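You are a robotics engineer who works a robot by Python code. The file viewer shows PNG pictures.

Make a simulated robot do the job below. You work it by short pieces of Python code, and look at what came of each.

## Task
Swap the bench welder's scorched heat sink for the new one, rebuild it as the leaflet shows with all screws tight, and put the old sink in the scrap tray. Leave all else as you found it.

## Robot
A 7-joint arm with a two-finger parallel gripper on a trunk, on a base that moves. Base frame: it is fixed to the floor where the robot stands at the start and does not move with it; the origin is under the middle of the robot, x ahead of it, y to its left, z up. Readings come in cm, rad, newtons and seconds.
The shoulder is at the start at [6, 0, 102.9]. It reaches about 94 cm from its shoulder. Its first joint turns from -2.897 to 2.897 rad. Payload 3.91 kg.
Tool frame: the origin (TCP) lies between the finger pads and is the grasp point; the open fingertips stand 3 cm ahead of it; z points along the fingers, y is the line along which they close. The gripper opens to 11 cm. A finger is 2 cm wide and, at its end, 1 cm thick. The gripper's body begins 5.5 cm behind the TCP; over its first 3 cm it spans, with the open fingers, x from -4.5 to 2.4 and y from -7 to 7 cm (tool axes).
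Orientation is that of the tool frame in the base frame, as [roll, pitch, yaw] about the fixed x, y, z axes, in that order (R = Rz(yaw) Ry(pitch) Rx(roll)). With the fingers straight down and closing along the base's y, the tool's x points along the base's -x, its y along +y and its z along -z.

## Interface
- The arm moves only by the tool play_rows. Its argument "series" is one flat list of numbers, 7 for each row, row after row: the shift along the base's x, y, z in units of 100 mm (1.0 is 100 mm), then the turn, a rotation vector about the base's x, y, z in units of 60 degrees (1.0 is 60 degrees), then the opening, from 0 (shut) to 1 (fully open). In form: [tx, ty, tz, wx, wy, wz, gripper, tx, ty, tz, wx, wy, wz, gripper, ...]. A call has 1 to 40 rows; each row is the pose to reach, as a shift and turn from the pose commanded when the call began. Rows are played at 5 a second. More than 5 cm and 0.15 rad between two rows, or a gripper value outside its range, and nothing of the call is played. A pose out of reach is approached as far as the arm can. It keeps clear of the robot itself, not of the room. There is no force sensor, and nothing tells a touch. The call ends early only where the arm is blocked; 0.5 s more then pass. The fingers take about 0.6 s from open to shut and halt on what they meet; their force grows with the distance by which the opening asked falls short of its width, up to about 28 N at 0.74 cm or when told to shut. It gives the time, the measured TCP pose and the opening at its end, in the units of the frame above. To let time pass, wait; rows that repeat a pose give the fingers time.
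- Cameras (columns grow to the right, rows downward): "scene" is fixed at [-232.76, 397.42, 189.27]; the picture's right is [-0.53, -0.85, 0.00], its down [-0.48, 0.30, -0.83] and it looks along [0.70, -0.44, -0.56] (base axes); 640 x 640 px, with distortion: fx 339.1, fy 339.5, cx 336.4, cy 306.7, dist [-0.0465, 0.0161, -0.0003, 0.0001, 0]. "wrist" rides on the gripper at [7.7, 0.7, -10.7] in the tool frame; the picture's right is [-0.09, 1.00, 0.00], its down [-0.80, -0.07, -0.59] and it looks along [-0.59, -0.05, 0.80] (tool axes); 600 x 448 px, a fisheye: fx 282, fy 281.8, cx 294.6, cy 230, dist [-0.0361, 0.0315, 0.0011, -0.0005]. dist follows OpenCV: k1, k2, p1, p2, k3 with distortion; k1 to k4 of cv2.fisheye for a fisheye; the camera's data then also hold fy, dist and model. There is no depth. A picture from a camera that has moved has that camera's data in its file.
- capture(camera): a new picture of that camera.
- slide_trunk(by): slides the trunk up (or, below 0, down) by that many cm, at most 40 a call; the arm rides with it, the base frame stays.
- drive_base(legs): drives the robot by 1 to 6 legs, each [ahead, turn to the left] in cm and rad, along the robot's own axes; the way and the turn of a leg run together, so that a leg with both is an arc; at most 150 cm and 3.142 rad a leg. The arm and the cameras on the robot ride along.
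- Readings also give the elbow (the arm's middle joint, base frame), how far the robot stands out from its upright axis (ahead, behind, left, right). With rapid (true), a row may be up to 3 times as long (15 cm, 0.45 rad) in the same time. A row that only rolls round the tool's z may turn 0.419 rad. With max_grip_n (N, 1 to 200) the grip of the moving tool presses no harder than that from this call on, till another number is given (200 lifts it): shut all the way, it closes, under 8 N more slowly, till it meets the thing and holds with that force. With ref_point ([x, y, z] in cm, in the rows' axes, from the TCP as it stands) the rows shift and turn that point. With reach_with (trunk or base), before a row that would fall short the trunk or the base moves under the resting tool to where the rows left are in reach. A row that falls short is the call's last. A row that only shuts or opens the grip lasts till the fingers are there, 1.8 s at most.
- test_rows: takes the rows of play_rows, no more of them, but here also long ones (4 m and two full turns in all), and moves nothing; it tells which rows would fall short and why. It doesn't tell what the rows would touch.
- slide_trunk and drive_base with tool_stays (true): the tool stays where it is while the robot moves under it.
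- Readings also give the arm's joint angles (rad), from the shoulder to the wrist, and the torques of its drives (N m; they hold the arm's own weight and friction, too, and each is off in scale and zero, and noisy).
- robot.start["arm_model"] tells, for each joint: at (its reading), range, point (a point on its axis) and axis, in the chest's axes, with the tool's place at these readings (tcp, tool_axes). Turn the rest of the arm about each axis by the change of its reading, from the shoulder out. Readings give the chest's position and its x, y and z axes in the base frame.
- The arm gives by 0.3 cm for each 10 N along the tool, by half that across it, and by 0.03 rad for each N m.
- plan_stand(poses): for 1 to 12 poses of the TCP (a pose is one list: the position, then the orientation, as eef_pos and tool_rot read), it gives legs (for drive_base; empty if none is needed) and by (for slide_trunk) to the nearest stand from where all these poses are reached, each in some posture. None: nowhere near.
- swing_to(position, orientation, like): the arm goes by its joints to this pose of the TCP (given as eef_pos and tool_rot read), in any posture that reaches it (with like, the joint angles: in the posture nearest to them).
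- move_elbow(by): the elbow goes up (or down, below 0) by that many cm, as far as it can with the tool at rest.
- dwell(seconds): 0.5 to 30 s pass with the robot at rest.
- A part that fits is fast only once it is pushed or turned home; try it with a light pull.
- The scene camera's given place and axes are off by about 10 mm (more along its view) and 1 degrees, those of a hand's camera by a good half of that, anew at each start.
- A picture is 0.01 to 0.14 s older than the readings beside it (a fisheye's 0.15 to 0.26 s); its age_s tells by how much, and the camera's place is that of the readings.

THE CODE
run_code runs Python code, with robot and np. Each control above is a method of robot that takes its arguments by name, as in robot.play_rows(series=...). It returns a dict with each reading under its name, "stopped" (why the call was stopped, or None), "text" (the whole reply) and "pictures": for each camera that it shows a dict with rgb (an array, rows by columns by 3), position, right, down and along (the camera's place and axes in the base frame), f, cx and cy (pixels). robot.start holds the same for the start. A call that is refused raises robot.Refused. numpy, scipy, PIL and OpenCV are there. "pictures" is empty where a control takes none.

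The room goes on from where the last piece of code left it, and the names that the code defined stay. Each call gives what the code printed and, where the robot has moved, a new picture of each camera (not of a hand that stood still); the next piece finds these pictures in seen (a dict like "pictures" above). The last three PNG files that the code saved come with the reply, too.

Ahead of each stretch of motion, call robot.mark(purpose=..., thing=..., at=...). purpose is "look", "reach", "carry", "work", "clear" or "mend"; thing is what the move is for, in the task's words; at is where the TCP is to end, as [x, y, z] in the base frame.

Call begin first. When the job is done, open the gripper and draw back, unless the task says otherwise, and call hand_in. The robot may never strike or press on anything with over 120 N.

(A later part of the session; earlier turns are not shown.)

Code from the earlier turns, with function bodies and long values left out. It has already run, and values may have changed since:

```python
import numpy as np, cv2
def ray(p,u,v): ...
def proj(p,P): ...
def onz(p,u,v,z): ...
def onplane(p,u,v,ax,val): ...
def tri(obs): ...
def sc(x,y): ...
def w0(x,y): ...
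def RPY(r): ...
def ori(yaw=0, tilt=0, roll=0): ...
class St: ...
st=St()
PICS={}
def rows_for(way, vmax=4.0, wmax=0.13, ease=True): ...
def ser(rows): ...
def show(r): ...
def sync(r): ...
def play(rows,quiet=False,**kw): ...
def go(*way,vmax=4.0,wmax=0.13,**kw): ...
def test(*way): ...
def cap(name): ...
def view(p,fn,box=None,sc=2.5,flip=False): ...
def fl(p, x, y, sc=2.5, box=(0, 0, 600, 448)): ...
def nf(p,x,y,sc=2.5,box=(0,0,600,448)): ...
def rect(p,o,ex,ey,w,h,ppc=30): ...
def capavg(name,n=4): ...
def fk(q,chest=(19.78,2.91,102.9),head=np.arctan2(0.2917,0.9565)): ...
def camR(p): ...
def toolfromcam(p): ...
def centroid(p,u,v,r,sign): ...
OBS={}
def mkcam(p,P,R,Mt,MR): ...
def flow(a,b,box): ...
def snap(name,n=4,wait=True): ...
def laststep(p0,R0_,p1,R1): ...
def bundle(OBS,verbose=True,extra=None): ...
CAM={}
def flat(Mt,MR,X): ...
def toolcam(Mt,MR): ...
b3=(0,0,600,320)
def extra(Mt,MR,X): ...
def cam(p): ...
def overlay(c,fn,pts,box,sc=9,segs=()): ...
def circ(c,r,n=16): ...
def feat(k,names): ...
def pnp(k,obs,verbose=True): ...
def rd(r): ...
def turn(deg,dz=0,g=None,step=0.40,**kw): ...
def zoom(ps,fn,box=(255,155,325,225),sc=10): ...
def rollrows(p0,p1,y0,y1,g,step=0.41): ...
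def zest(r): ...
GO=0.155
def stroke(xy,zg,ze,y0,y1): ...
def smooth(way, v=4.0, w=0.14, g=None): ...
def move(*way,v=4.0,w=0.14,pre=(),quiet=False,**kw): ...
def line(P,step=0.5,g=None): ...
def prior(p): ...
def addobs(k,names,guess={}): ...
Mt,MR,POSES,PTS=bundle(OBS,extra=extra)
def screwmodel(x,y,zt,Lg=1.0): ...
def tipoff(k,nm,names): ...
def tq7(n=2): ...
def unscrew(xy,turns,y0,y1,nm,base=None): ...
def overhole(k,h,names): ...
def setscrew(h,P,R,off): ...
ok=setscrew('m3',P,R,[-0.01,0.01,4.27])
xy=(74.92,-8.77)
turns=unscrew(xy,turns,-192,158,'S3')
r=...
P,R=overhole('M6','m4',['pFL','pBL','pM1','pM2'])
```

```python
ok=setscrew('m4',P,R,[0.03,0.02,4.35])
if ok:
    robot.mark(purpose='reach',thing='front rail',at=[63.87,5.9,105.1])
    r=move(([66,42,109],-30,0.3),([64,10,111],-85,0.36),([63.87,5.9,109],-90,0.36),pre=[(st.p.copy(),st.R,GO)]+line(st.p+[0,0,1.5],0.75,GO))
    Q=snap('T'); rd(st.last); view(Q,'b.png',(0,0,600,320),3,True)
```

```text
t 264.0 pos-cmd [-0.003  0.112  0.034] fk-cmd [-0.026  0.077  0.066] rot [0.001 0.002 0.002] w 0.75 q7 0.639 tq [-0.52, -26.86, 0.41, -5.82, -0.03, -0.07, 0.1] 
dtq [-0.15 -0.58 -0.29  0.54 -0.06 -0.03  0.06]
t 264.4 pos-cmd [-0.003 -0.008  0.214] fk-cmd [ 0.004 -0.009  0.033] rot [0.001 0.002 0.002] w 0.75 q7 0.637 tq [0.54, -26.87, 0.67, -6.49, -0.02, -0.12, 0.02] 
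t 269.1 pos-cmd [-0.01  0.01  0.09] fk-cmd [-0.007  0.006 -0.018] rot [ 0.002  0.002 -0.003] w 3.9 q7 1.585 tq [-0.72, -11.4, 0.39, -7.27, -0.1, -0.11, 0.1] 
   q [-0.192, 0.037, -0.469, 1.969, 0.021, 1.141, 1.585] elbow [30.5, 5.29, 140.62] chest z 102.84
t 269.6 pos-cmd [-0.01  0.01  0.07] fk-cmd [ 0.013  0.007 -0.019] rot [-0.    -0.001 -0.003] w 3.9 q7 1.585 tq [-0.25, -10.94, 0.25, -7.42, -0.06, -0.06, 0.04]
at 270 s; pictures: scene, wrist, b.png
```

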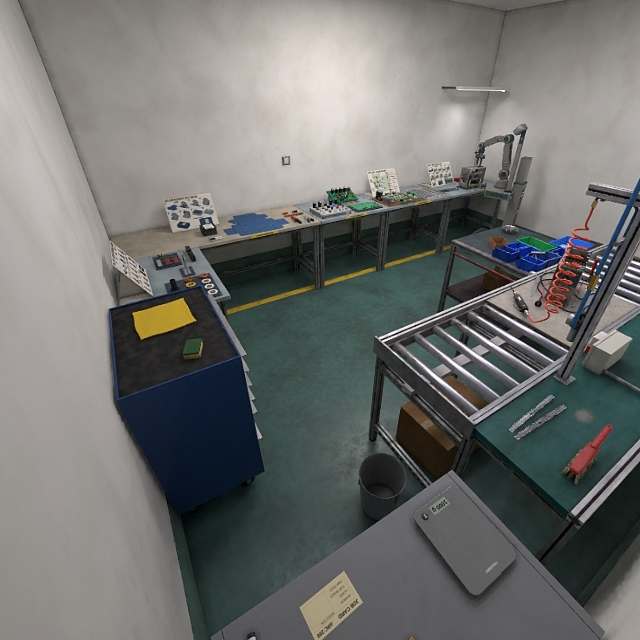

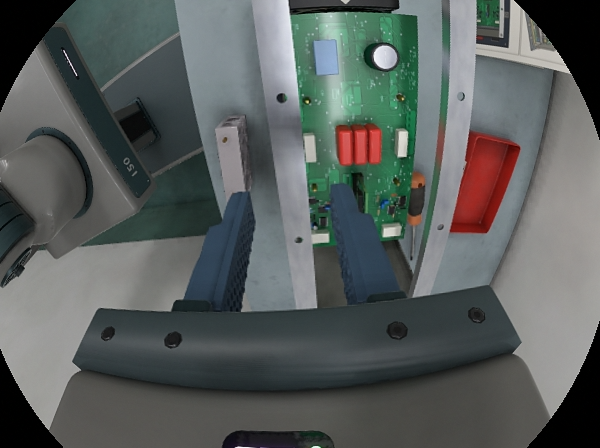

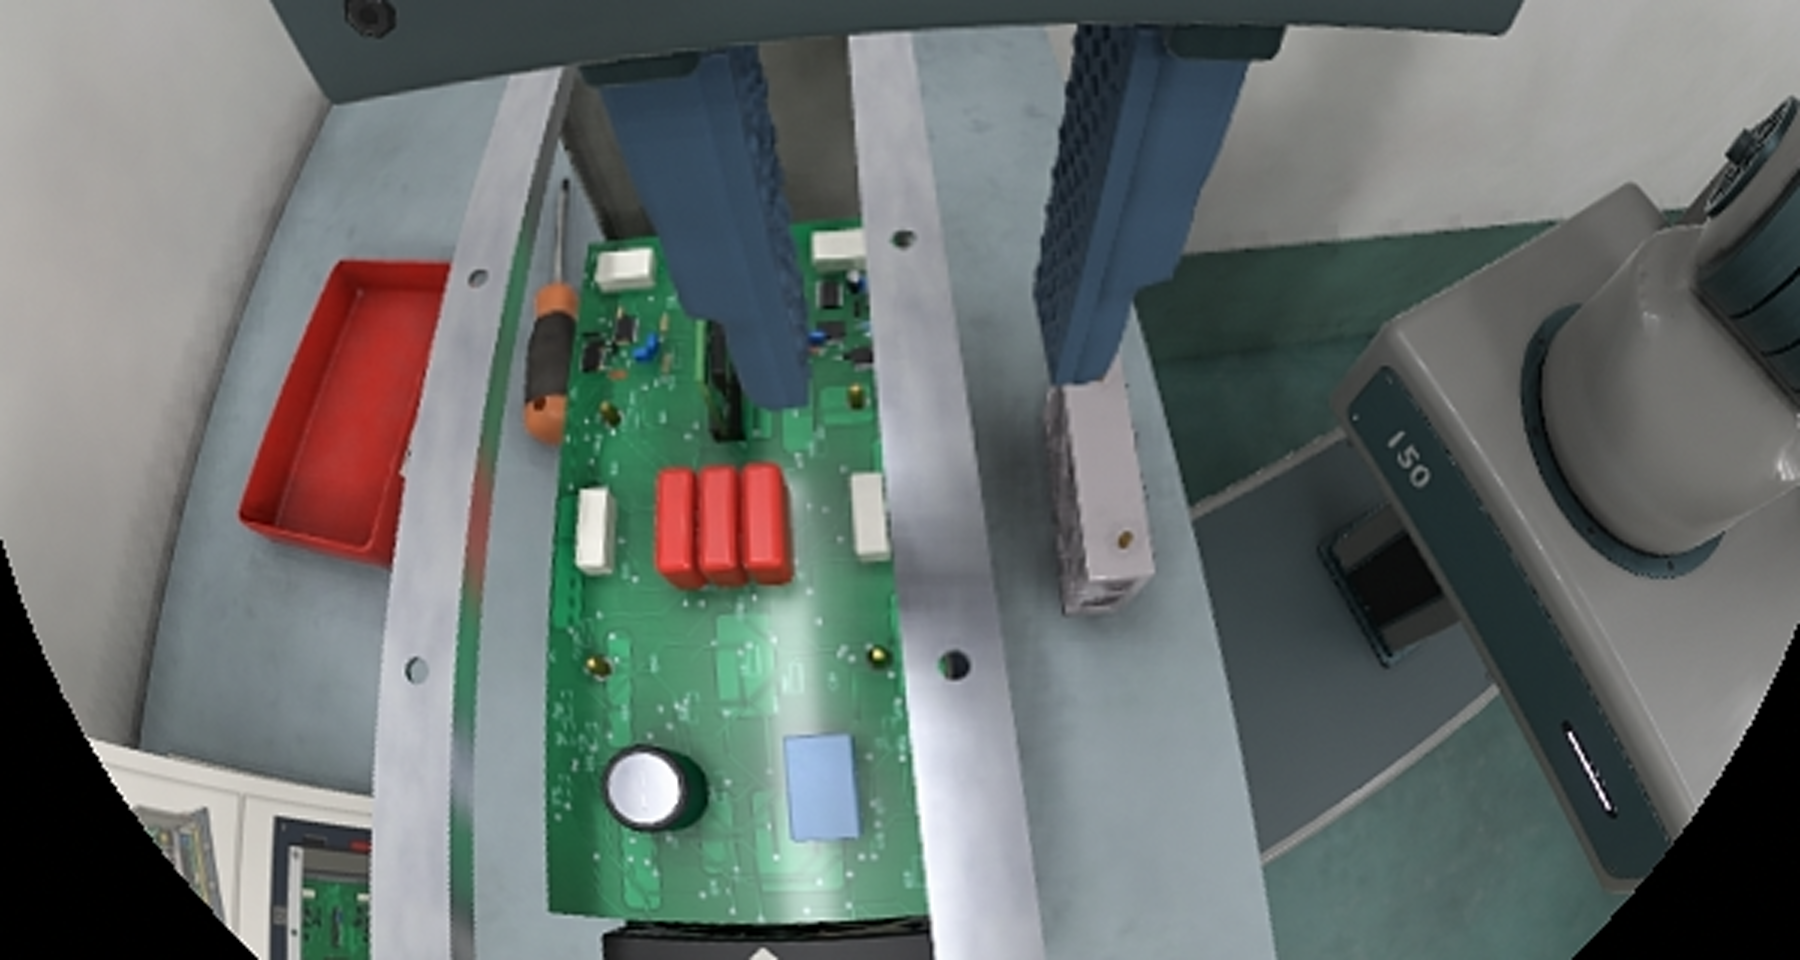

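```python
def add(k,d,sc=3,box=b3):
    for nm,xy in d.items():
        _,u,v=fl(PICS[k],*xy,sc,box)
        if nm[0]=='p': u,v=centroid(PICS[k],u,v,4,1)
        OBS.setdefault(nm,{})[k]=(u,v)
add('T',dict(hF1=(955,665),hF2=(904,239),hB1=(416,669),hB2=(477,278),cap=(644,788),nL=(1125,539),bBL=(549,910),bBR=(589,244)))
add('R',dict(hF2=(1365,291),hF1=(1623,230),hB2=(1569,783),pFR=(845,611),pBR=(905,928),bFR=(1035,488),bBR=(1141,904),bFL=(1600,332),cap=(1678,521),sFR=(919,375)))
add('R2',dict(hF2=(1293,158),hF1=(1485,48),hB2=(1625,522),hB1=(1749,303),pFR=(842,633),pBR=(1021,913),sBR=(1311,885),bFR=(1026,441),bBR=(1279,791),bFL=(1476,151),cap=(1602,289)))
add('S',dict(pBR=(869,692),pBL=(1493,453),hB2=(1352,259),hB1=(1594,183),bBR=(1038,486),bBL=(1573,287),bFL=(1417,85),nR=(906,183),sBR=(930,372)))
add('D',dict(bBL=(846,435),bBR=(1326,378)));add('E',dict(bBL=(851,510)));add('G',dict(bBR=(360,261),bBL=(798,515),bFL=(953,250),pBR=(426,411)));add('F',dict(bFL=(1168,408)))
add('A',dict(bFL=(853,707),bBL=(853,560),bFR=(1210,705)),2.5,(0,0,600,448))
for n,uv in feat('Q',['sFL','pFL','pBL','m2','m3','m4','pM1','pM2','hF2','hB1','sFR']).items(): OBS[n]['Q']=uv
for k,ns in (('M2',['m3','m4','pFL','pBL','pM2']),('M5',['m4','pFL','pBL','pM2'])):
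    for n,uv in feat(k,ns).items(): OBS[n][k]=uv
def flat(Mt,MR,X):
    return np.array([X['sBL'][2]-X['sFL'][2],X['sBL'][2]-X['sBR'][2],X['sFL'][2]-X['sFR'][2],X['m1'][2]-X['m4'][2],X['pFL'][2]-X['pBL'][2],X['pFL'][2]-X['pFR'][2],X['pFL'][2]-X['pBR'][2],X['bFL'][2]-X['bBR'][2],X['bFL'][2]-X['bBL'][2],X['bFL'][2]-X['bFR'][2]])/0.03
Mt,MR,POSES,PTS=bundle(OBS,extra=extra); tc=toolcam(Mt,MR)
cT=CAM['T']
for nm,xy in dict(fOut1=(1046,950),fOut2=(915,50),fIn1=(933,950),fIn2=(850,50),bOut1=(372,940),bOut2=(507,90),bIn1=(450,940),bIn2=(555,90)).items(): print(nm,onz(*fl(cT,*xy,3,b3),102.72))
```

```text
mount [ 7.424  0.779 -9.502] [-0.295  0.06   1.209 -0.008  0.003  0.004] sd [0.028 0.024 0.042 0.001 0.001 0.001] cost 111.82899315406516 360
A [-0.005  0.036 -0.08  -0.003  0.002  0.     0.089] rms 0.27 [('pM1', array([-0. , -0.9])), ('bFR', array([0.7, 0.9]))]
B [-0.079  0.043  0.085  0.001  0.    -0.     0.041] rms 0.28 [('cap', array([-1.3, -0.1]))]
C [ 0.003  0.105 -0.004  0.    -0.     0.     0.011] rms 0.23 []
D [-0.167 -0.006  0.103  0.001 -0.004 -0.     0.022] rms 0.31 [('ls', array([1.3, 0.5]))]
E [ 0.083 -0.002 -0.038  0.     0.     0.     0.001] rms 0.25 []
F [-0.035 -0.013  0.05   0.001  0.    -0.     0.29 ] rms 0.29 [('lc', array([-0.5, -1. ]))]
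G [-0.019 -0.016 -0.091  0.001  0.     0.     0.303] rms 0.43 [('bBL', array([ 1.5, -0.4])), ('pBR', array([-1.5, -0.7]))]
G2 [ 0.007 -0.007 -0.092  0.    -0.    -0.001  0.1  ] rms 0.12 []
H [ 0.036 -0.026  0.01  -0.    -0.001 -0.001  0.1  ] rms 0.08 []
J [-0.013 -0.013  0.013 -0.     0.     0.     0.1  ] rms 0.04 []
K3 [ 0.033 -0.023 -0.015 -0.    -0.     0.001  0.1  ] rms 0.08 []
L [ 0.013 -0.054  0.033 -0.001 -0.    -0.     0.1  ] rms 0.17 []
M2 [ 0.004 -0.063 -0.014  0.     0.    -0.001  0.1  ] rms 0.08 []
M5 [-0.009 -0.007 -0.03  -0.    -0.    -0.     0.1  ] rms 0.05 []
Q [ 0.03   0.033  0.023  0.001 -0.    -0.     0.1  ] rms 0.11 []
R [-0.002  0.021 -0.012 -0.     0.001  0.001  0.1  ] rms 0.39 [('bFL', array([1.5, 0.5]))]
R2 [-0.016  0.042  0.059  0.     0.001  0.001  0.1  ] rms 0.52 [('bFL', array([2.3, 0.6]))]
S [ 0.035 -0.012 -0.009 -0.001  0.     0.     0.1  ] rms 0.26 []
T [-0.027  0.074  0.007  0.     0.     0.001  0.1  ] rms 0.23 []
sBL [ 74.715  20.665 102.842] [0.023 0.025 0.048]
sFL [ 63.754  20.584 102.831] [0.024 0.024 0.049]
sBR [ 74.933  -8.714 102.846] [0.041 0.039 0.05 ]
sFR [ 63.962  -8.809 102.834] [0.041 0.041 0.051]
hB1 [ 74.781  10.983 102.7  ] [0.024 0.027 0.047]
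hB2 [ 74.855   0.993 102.69 ] [0.031 0.034 0.047]
hF1 [ 63.798  10.911 102.694] [0.025 0.028 0.052]
hF2 [ 63.869   0.929 102.681] [0.031 0.033 0.05 ]
pFL [61.912 23.701 78.932] [0.024 0.027 0.062]
pBL [76.465 23.79  78.931] [0.027 0.027 0.063]
pFR [ 62.204 -11.875  78.926] [0.056 0.05  0.068]
m1 [67.126 33.374 79.235] [0.029 0.029 0.067]
m2 [67.091 37.367 79.234] [0.033 0.036 0.075]
m3 [67.073 41.35  79.222] [0.036 0.04  0.071]
m4 [67.033 45.334 79.238] [0.039 0.043 0.066]
cap [71.307 12.967 97.737] [0.03  0.029 0.056]
pM1 [72.694 59.132 78.748] [0.058 0.085 0.089]
pM2 [66.107 59.103 78.71 ] [0.053 0.081 0.078]
nL [55.301  3.87  85.373] [0.044 0.06  0.139]
nR [54.841 -4.147 85.265] [0.054 0.053 0.09 ]
l9 [98.18  30.794 93.389] [0.127 0.069 0.094]
l10 [98.328 22.404 93.399] [0.108 0.059 0.096]
lc [89.707 14.392 78.254] [0.102 0.091 0.198]
lr [91.898 23.172 82.221] [0.107 0.065 0.158]
ls [91.265 16.921 81.185] [0.115 0.076 0.181]
l8 [98.02  38.882 93.541] [0.145 0.085 0.089]
l3 [102.448  38.868 101.108] [0.138 0.087 0.071]
bBL [74.822 16.628 95.49 ] [0.032 0.035 0.058]
bBR [75.035 -5.694 95.467] [0.04  0.038 0.056]
pBR [ 76.753 -11.789  78.944] [0.054 0.05  0.07 ]
bFR [63.838 -5.735 95.479] [0.044 0.041 0.063]
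bFL [63.657 16.578 95.482] [0.04  0.04  0.056]
fOut1 [ 62.804  16.563 102.72 ]
fOut2 [ 62.938  -6.063 102.72 ]
fIn1 [ 64.731  16.293 102.72 ]
fIn2 [ 64.844  -6.282 102.72 ]
bOut1 [ 75.606  16.835 102.72 ]
bOut2 [ 75.739  -6.287 102.72 ]
bIn1 [ 73.78   16.506 102.72 ]
bIn2 [ 73.973  -5.932 102.72 ]
at 270 s; pictures: none, as the robot has not moved
```

```python
def zat(c,u,v,xy):
    o,d=ray(c,u,v); t=((np.array(xy[:2])-o[:2])@d[:2])/(d[:2]@d[:2]); return o+t*d
bx=(250,150,340,230)
top=onz(*fl(CAM['S'],450,665,12,bx),102.72); print(top,zat(*fl(CAM['S'],462,752,12,bx),top))
top=onz(*fl(CAM['H'],715,665,12,bx),102.72); print(top,zat(*fl(CAM['H'],710,762,12,bx),top))
# bench height from its corners and the seam
print('bench FR corner',tri([fl(CAM['R'],243,456,3,b3),fl(CAM['R2'],181,680,3,b3),fl(CAM['S'],248,360,3,b3),fl(CAM['D'],1748,680,3,b3)]))
view(PICS['L'],'a.png',(130,50,310,290),6,True)
view(PICS['A'],'b.png',(110,55,230,115),12,True)
view(PICS['T'],'c.png',(200,100,400,250),8,True)
```

```text
[ 75.921  -9.656 102.72 ] [ 75.925  -9.633 101.767]
[ 75.637  21.656 102.72 ] [ 75.632  21.673 101.667]
bench FR corner (array([ 50.19, -48.61,  78.01]), [0.08, 0.14, 0.08, 0.0])
at 270 s; pictures: a.png, b.png, c.png
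```

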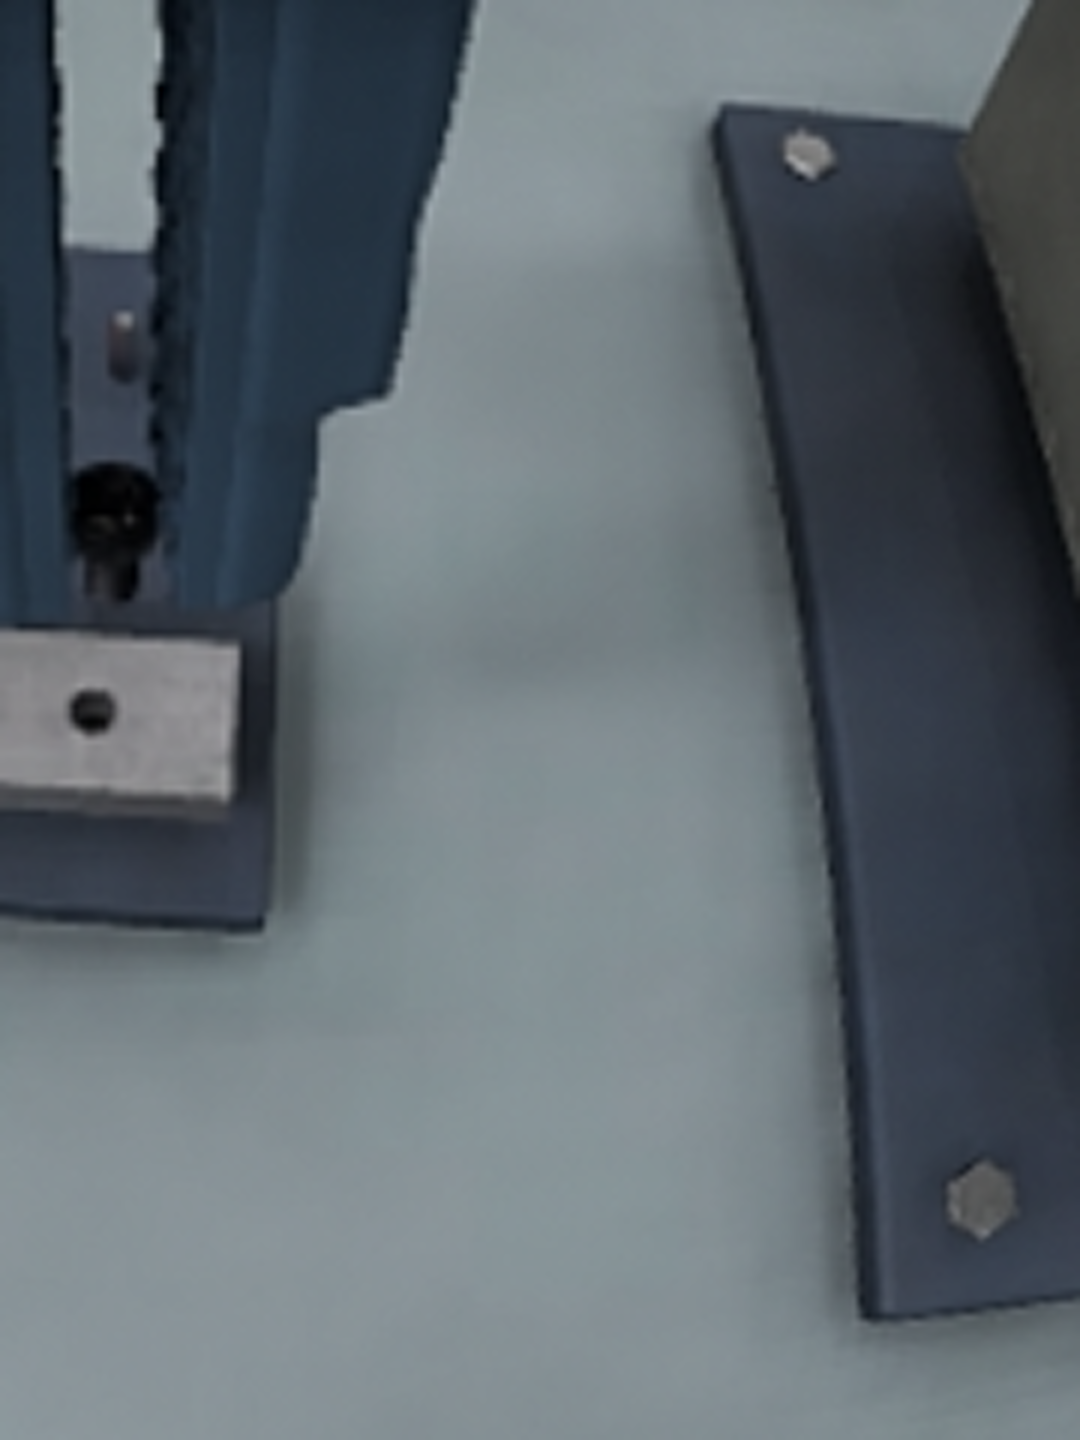

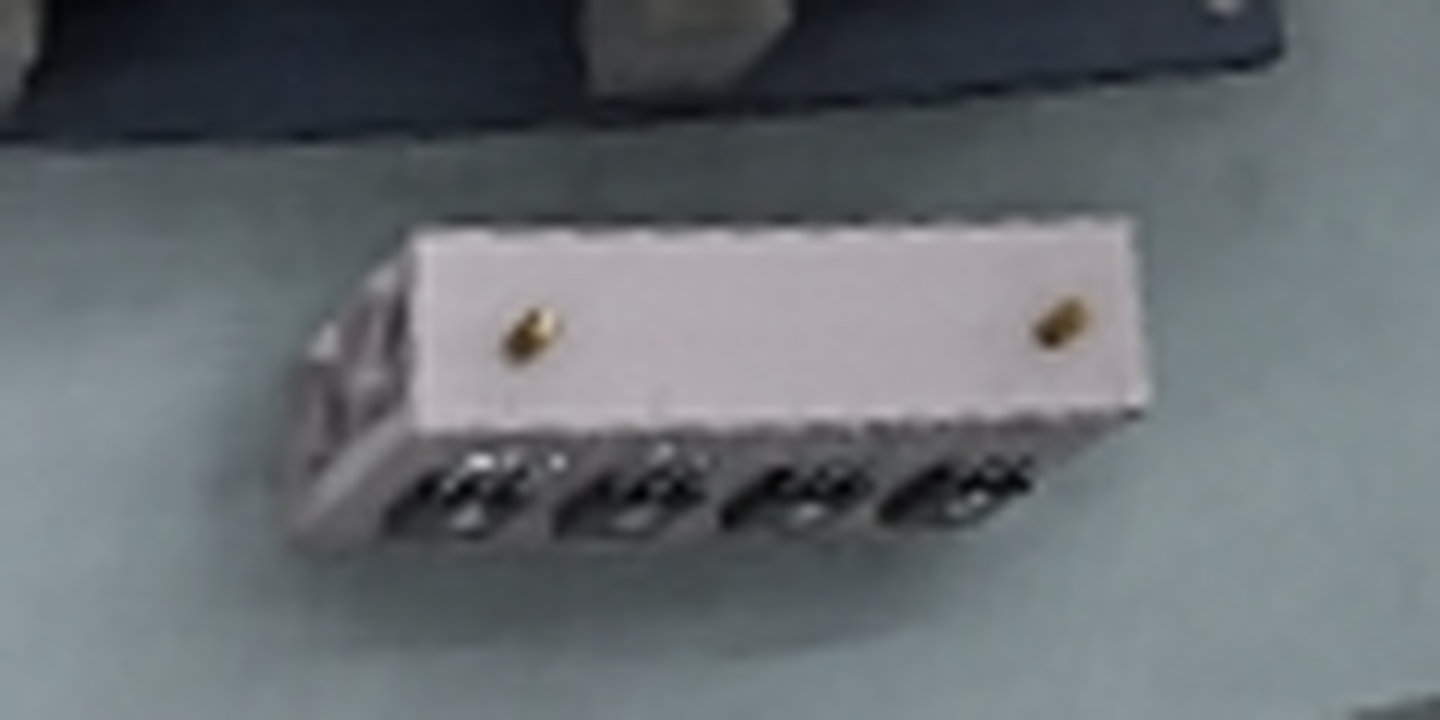

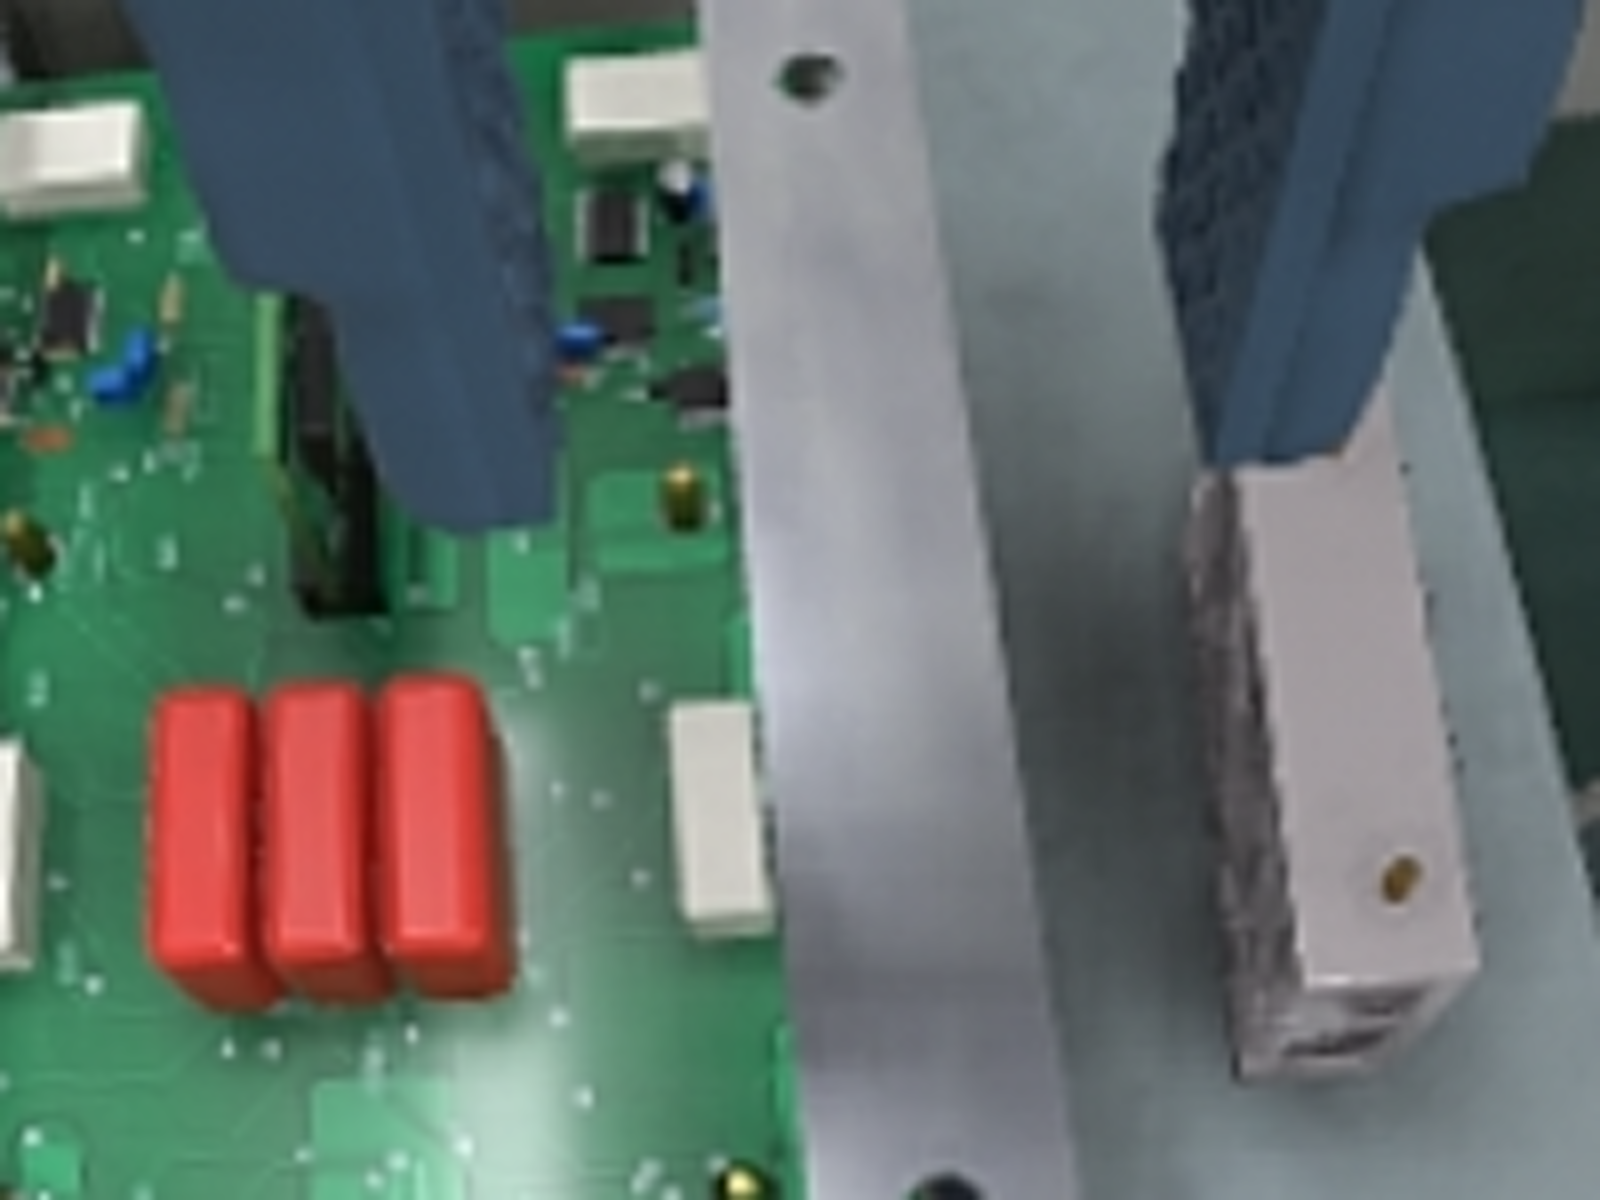

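```python
WY=0.415
RF=np.array([63.858,5.888,104.95]);RB=np.array([74.824,5.975,104.95])
r=move((RF+[0,0,2],-90+WY,0.32),(RF,-90+WY,0.3),v=2.5)
r=play([(st.p.copy(),st.R,0.0)],quiet=True); rd(r)
Q=snap('T1'); rd(st.last)
robot.mark(purpose='carry',thing='front rail',at=[55.5,41,81.25])
r=play(line(RF+[0,0,0.5],0.25),quiet=True); rd(r)
```

```text
t 271.0 pos-cmd [-0.058  0.152  0.18 ] fk-cmd [-0.029  0.068 -0.039] rot [-0.001  0.001 -0.   ] w 3.34 q7 1.552 tq [0.05, -11.27, 0.16, -7.06, 0.01, 0.0, 0.04] 
   q [-0.182, 0.082, -0.468, 2.046, 0.044, 1.025, 1.552] elbow [31.77, 6.31, 140.41] chest z 102.84
t 271.5 pos-cmd [-0.068  0.142  0.19 ] fk-cmd [-0.029  0.068 -0.039] rot [-0.001 -0.001 -0.   ] w 1.8 q7 1.552 tq [-0.1, -11.87, 0.05, -6.41, 0.0, -0.02, 0.05] 
t 272.0 pos-cmd [-0.078  0.142  0.19 ] fk-cmd [-0.029  0.068 -0.039] rot [-0.001 -0.001 -0.   ] w 1.8 q7 1.552 tq [-0.31, -11.72, -0.05, -6.84, 0.04, 0.01, 0.06] 
t 272.8 pos-cmd [-0.018  0.022  0.12 ] fk-cmd [ 0.007  0.007 -0.009] rot [-0.001  0.001 -0.   ] w 1.8 q7 1.555 tq [-0.18, -12.57, 0.11, -7.08, -0.04, -0.14, 0.04]
at 273 s; pictures: scene, wrist
```

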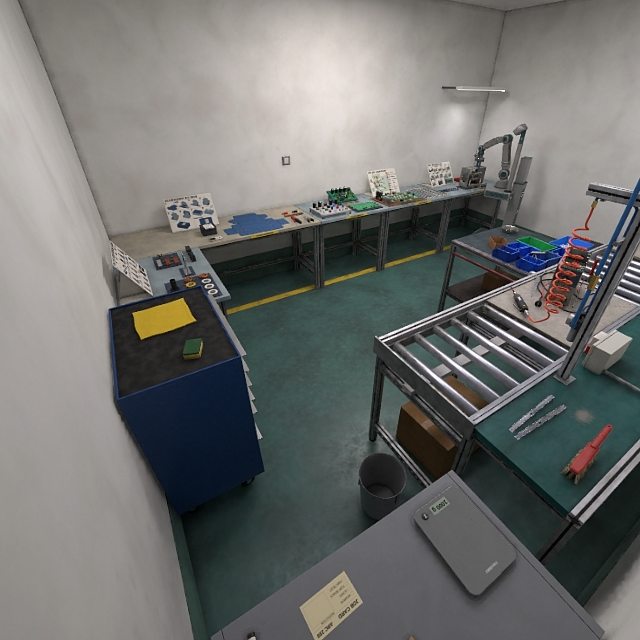

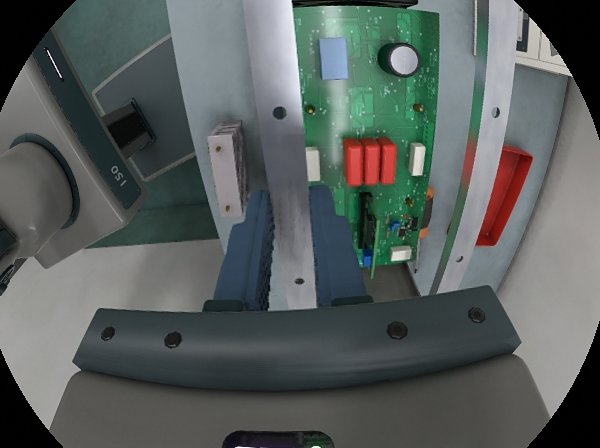

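```python
PF=np.array([55.5,42,81.25])
r=move((RF+[0,0,3.5],-90+WY),([56,34,106],-90+WY),(PF+[0,0,6],-90+WY),(PF+[0,0,0.45],-90+WY))
b=np.array(r['joint torques'])
r=play(line(PF,0.2),quiet=True); rd(r); print(np.array(r['joint torques'])-b)
Q=snap('U'); view(Q,'b.png',(0,0,600,320),3,True)
```

```text
t 276.5 pos-cmd [-0.11  0.03  0.1 ] fk-cmd [-0.023 -0.013 -0.009] rot [-0.001 -0.001 -0.   ] w 1.8 q7 2.395 tq [-0.21, -23.6, 0.04, -4.53, -0.05, -0.08, 0.03] 
   q [-0.646, 0.672, -0.061, 1.929, 0.075, 0.543, 2.395] elbow [41.22, 25.9, 130.48] chest z 102.84
t 277.4 pos-cmd [-0.11  0.02  0.07] fk-cmd [-0.075  0.091  0.05 ] rot [-0.001  0.001 -0.   ] w 1.8 q7 2.393 tq [-0.26, -23.28, 0.01, -4.81, 0.03, -0.09, 0.04] 
[-0.05  0.32 -0.03 -0.28  0.08 -0.01  0.01]
at 278 s; pictures: scene, wrist, b.png
```

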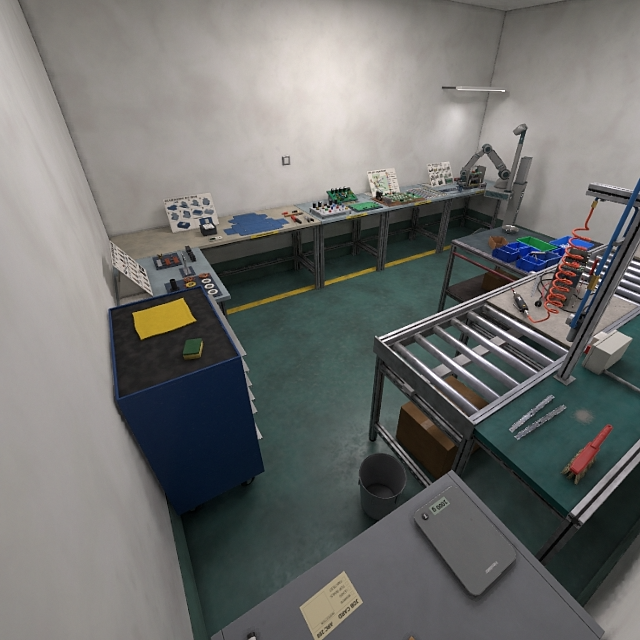

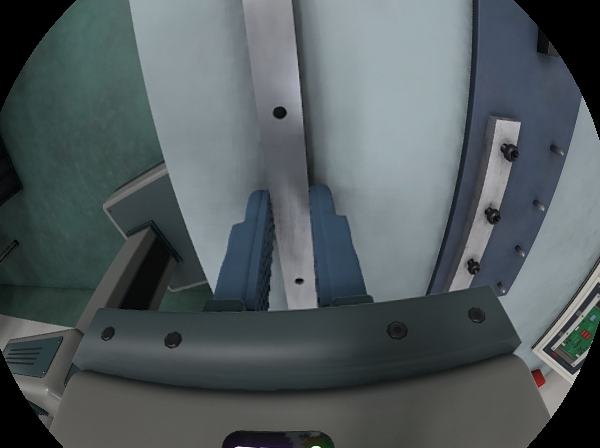

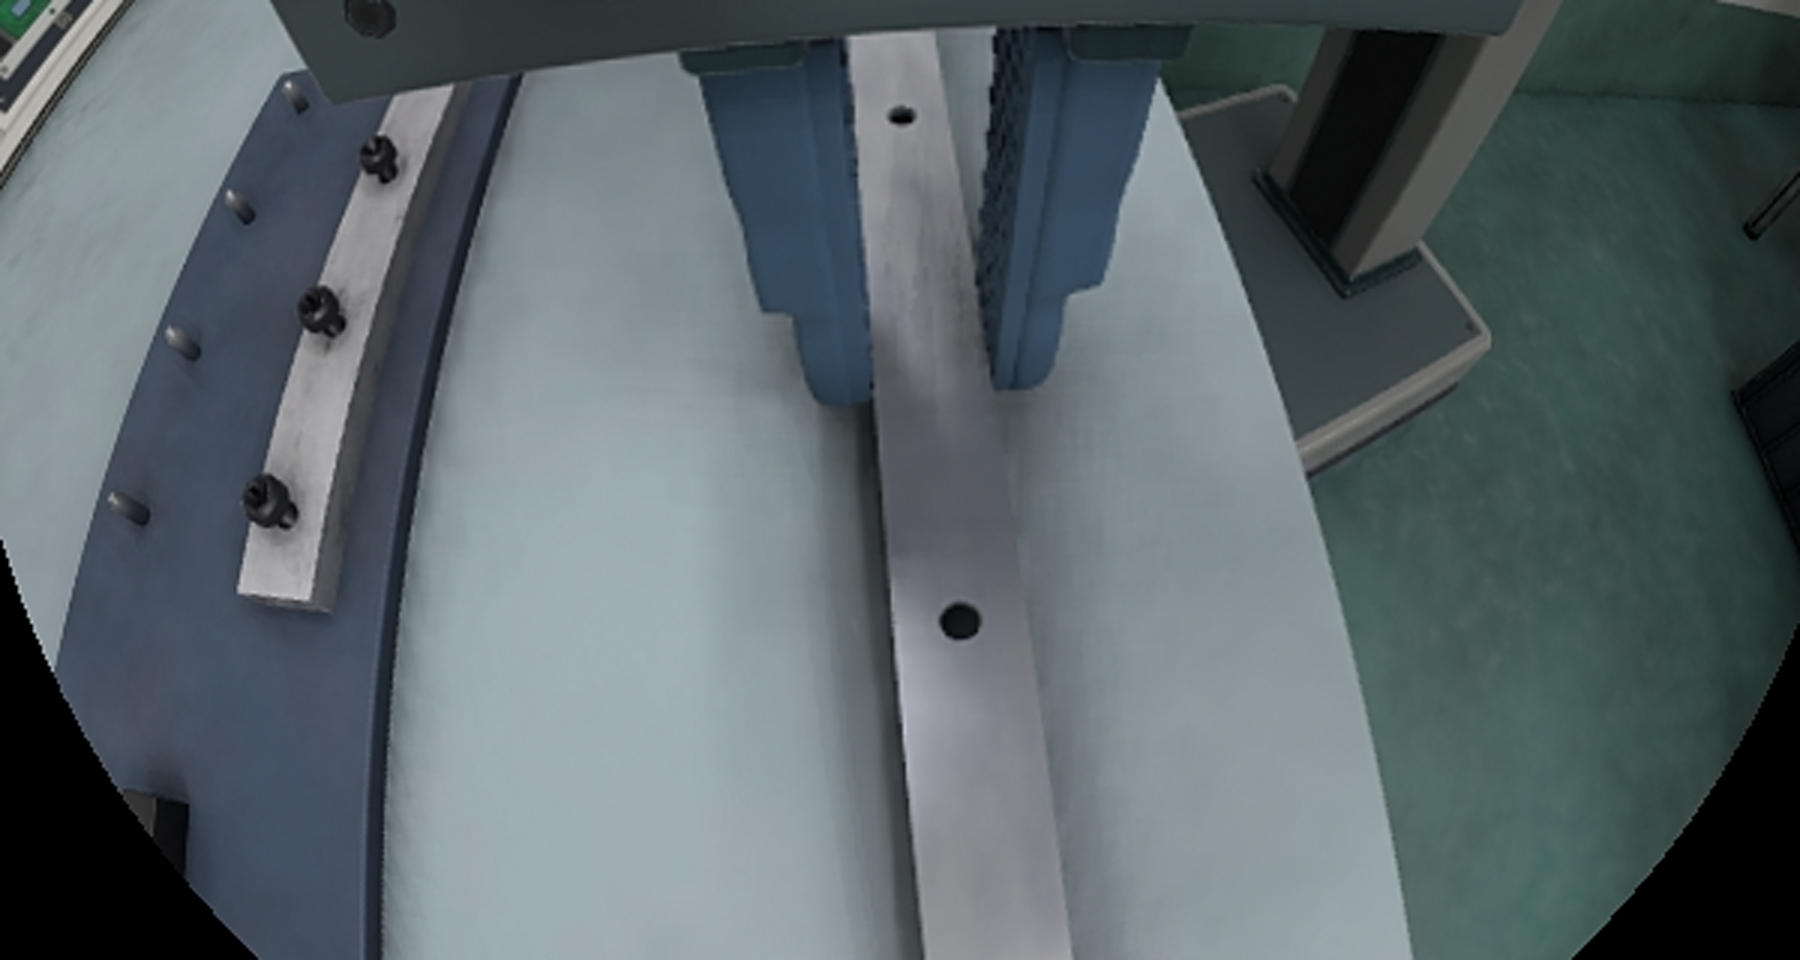

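```python
r=play(line(PF-[0,0,0.15],0.2),quiet=True); rd(r); print(np.array(r['joint torques'])-b); PF=st.p.copy()
robot.mark(purpose='reach',thing='rear rail',at=list(RB))
r=move(([57,40,109],-90+WY),([73,9,110],-90+WY),(RB+[0,0,2.5],-90+WY),(RB,-90+WY),pre=[(st.p.copy(),st.R,0.3)]+line(st.p+[0,0,1.5],0.75,0.3))
Q=snap('T2'); rd(st.last); view(Q,'b.png',(0,0,600,320),3,True)
```

```text
t 278.4 pos-cmd [-0.13  0.09  0.06] fk-cmd [-0.108  0.033  0.09 ] rot [-0.001  0.001 -0.   ] w 1.8 q7 2.393 tq [-0.14, -23.82, 0.08, -4.69, 0.03, -0.03, 0.09] 
[ 0.07 -0.22  0.04 -0.16  0.08  0.05  0.06]
t 283.3 pos-cmd [-0.064 -0.055  0.15 ] fk-cmd [-0.025  0.125  0.068] rot [-0.002 -0.002  0.001] w 3.33 q7 1.468 tq [-0.7, -19.31, -0.83, -6.84, -0.09, -0.15, 0.1] 
   q [-0.037, 0.358, -0.387, 1.686, 0.145, 1.124, 1.468] elbow [41.51, 8.55, 137.19] chest z 102.84
t 283.8 pos-cmd [-0.074 -0.025  0.19 ] fk-cmd [-0.025  0.125  0.068] rot [-0.004 -0.004 -0.001] w 3.33 q7 1.468 tq [-0.35, -19.11, -0.99, -7.07, 0.0, -0.07, 0.07]
at 284 s; pictures: scene, wrist, b.png
```

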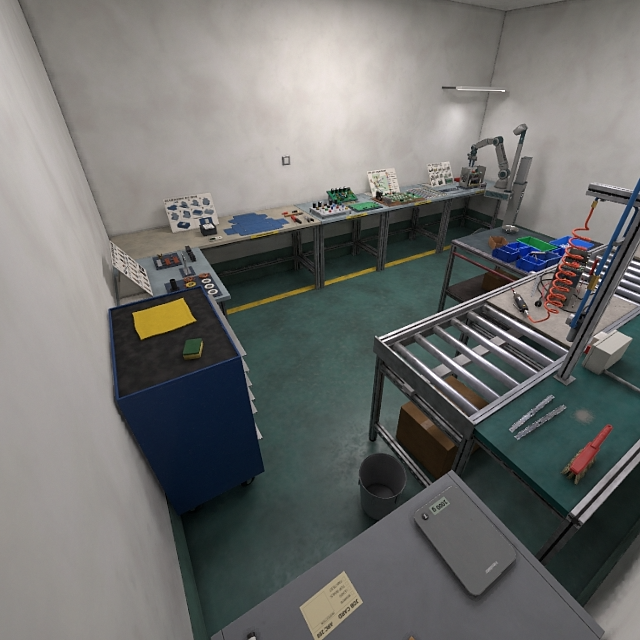

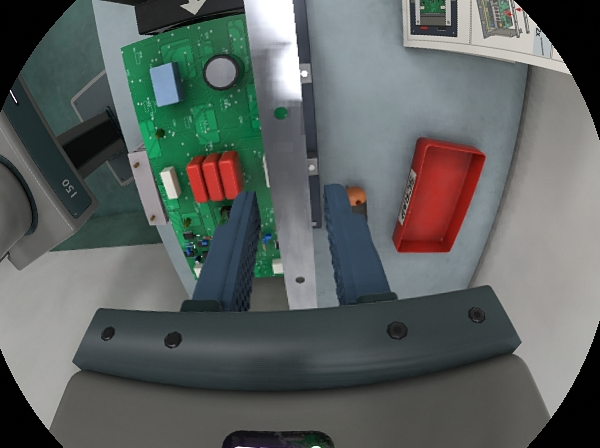

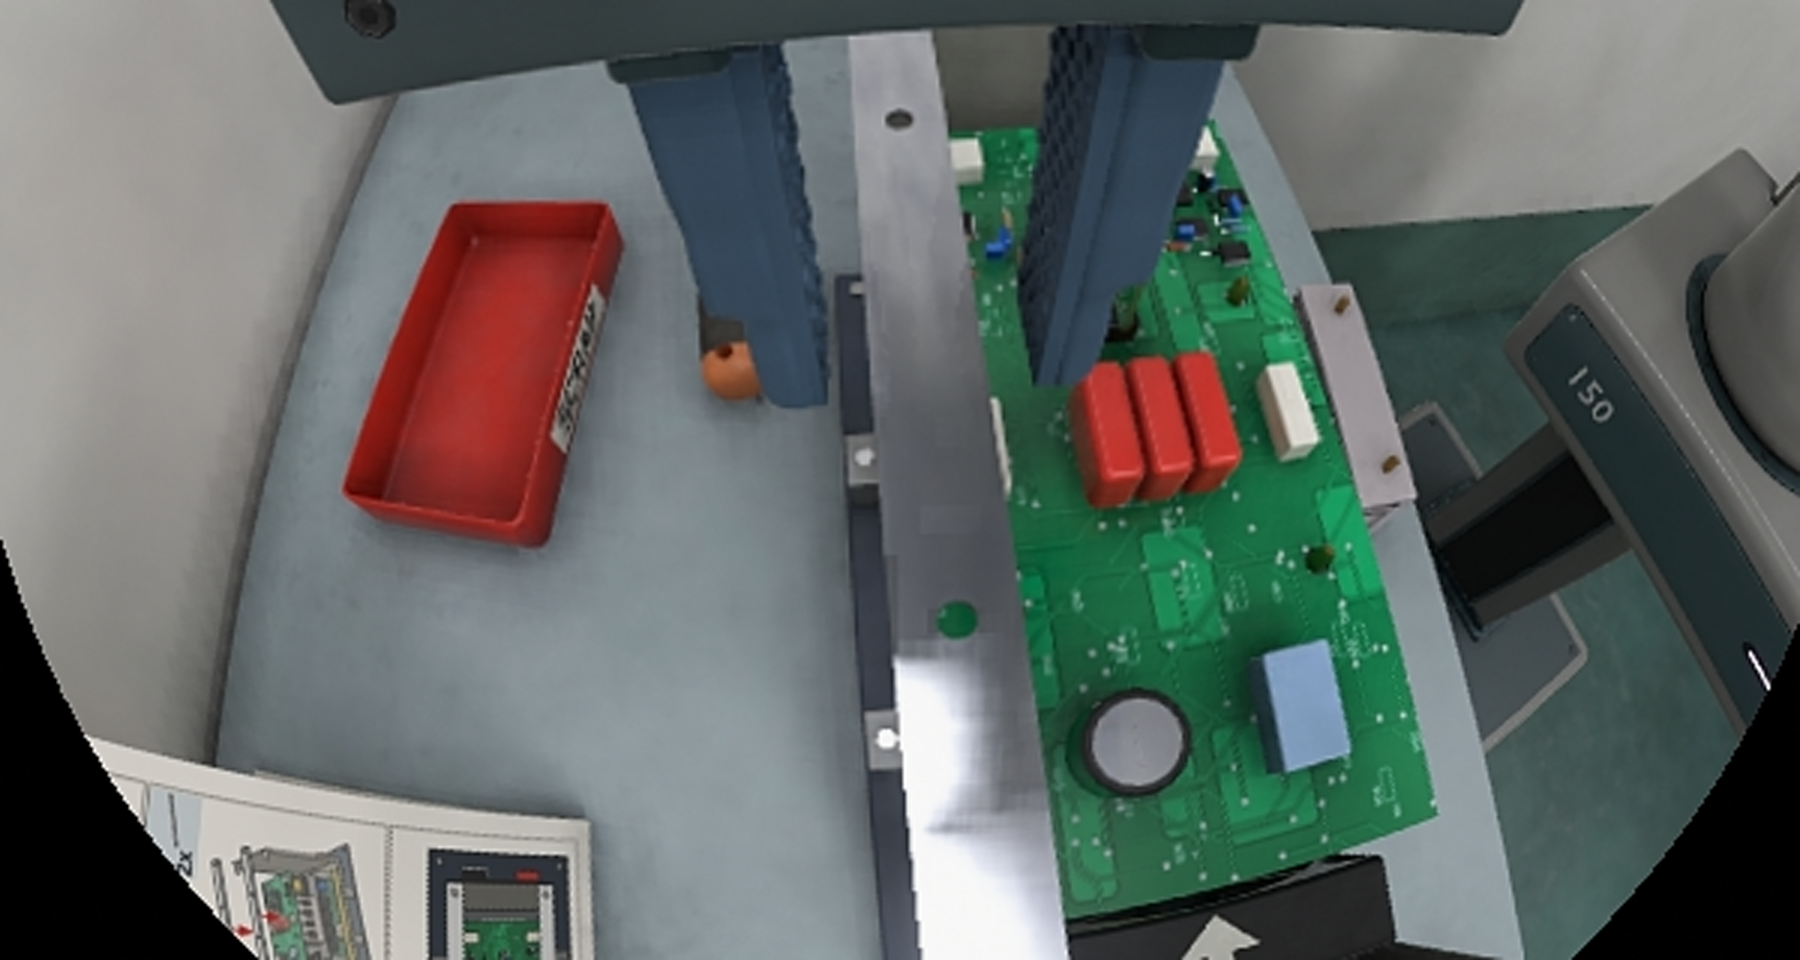

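```python
r=play([(st.p.copy(),st.R,0.0)],quiet=True); rd(r)
Q=snap('T3')
PB=np.array([60.7,42.5,81.05])
robot.mark(purpose='carry',thing='rear rail',at=list(PB))
r=play(line(RB+[0,0,0.5],0.25),quiet=True); rd(r)
if r['joint torques'][1]>-22:
    r=move((RB+[0,0,3.5],-90+WY),([61.5,41,108],-90+WY),(PB+[0,0,6],-90+WY),(PB+[0,0,0.45],-90+WY))
    b=np.array(r['joint torques'])
    r=play(line(PB,0.2),quiet=True); rd(r); print(np.array(r['joint torques'])-b)
    Q=snap('U2'); view(Q,'b.png',(0,0,600,320),3,True)
```

```text
t 284.4 pos-cmd [-0.064 -0.025  0.19 ] fk-cmd [-0.029  0.124  0.162] rot [-0.004 -0.004 -0.001] w 1.82 q7 1.47 tq [-0.09, -18.03, -0.66, -7.32, -0.01, 0.03, 0.03] 
t 285.7 pos-cmd [-0.224  0.015  0.06 ] fk-cmd [-0.021 -0.001  0.044] rot [-0.004 -0.004 -0.001] w 1.82 q7 1.47 tq [-0.4, -19.46, -0.9, -7.04, -0.03, -0.06, 0.06] 
t 289.7 pos-cmd [-0.08  0.09 -0.01] fk-cmd [-0.03   0.027 -0.07 ] rot [-0.002 -0.004 -0.001] w 1.82 q7 2.274 tq [-0.17, -25.7, -0.17, -5.13, -0.04, -0.13, 0.02] 
   q [-0.623, 0.744, -0.127, 1.787, 0.141, 0.62, 2.274] elbow [43.1, 27.11, 128.07] chest z 102.84
t 290.3 pos-cmd [-0.07  0.05  0.26] fk-cmd [-0.007  0.029  0.226] rot [-0.004 -0.004 -0.001] w 1.82 q7 2.274 tq [0.21, -22.36, -0.34, -4.57, 0.12, -0.13, 0.0] 
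[ 0.38  3.34 -0.17  0.56  0.16  0.   -0.02]
at 291 s; pictures: scene, wrist, b.png
```

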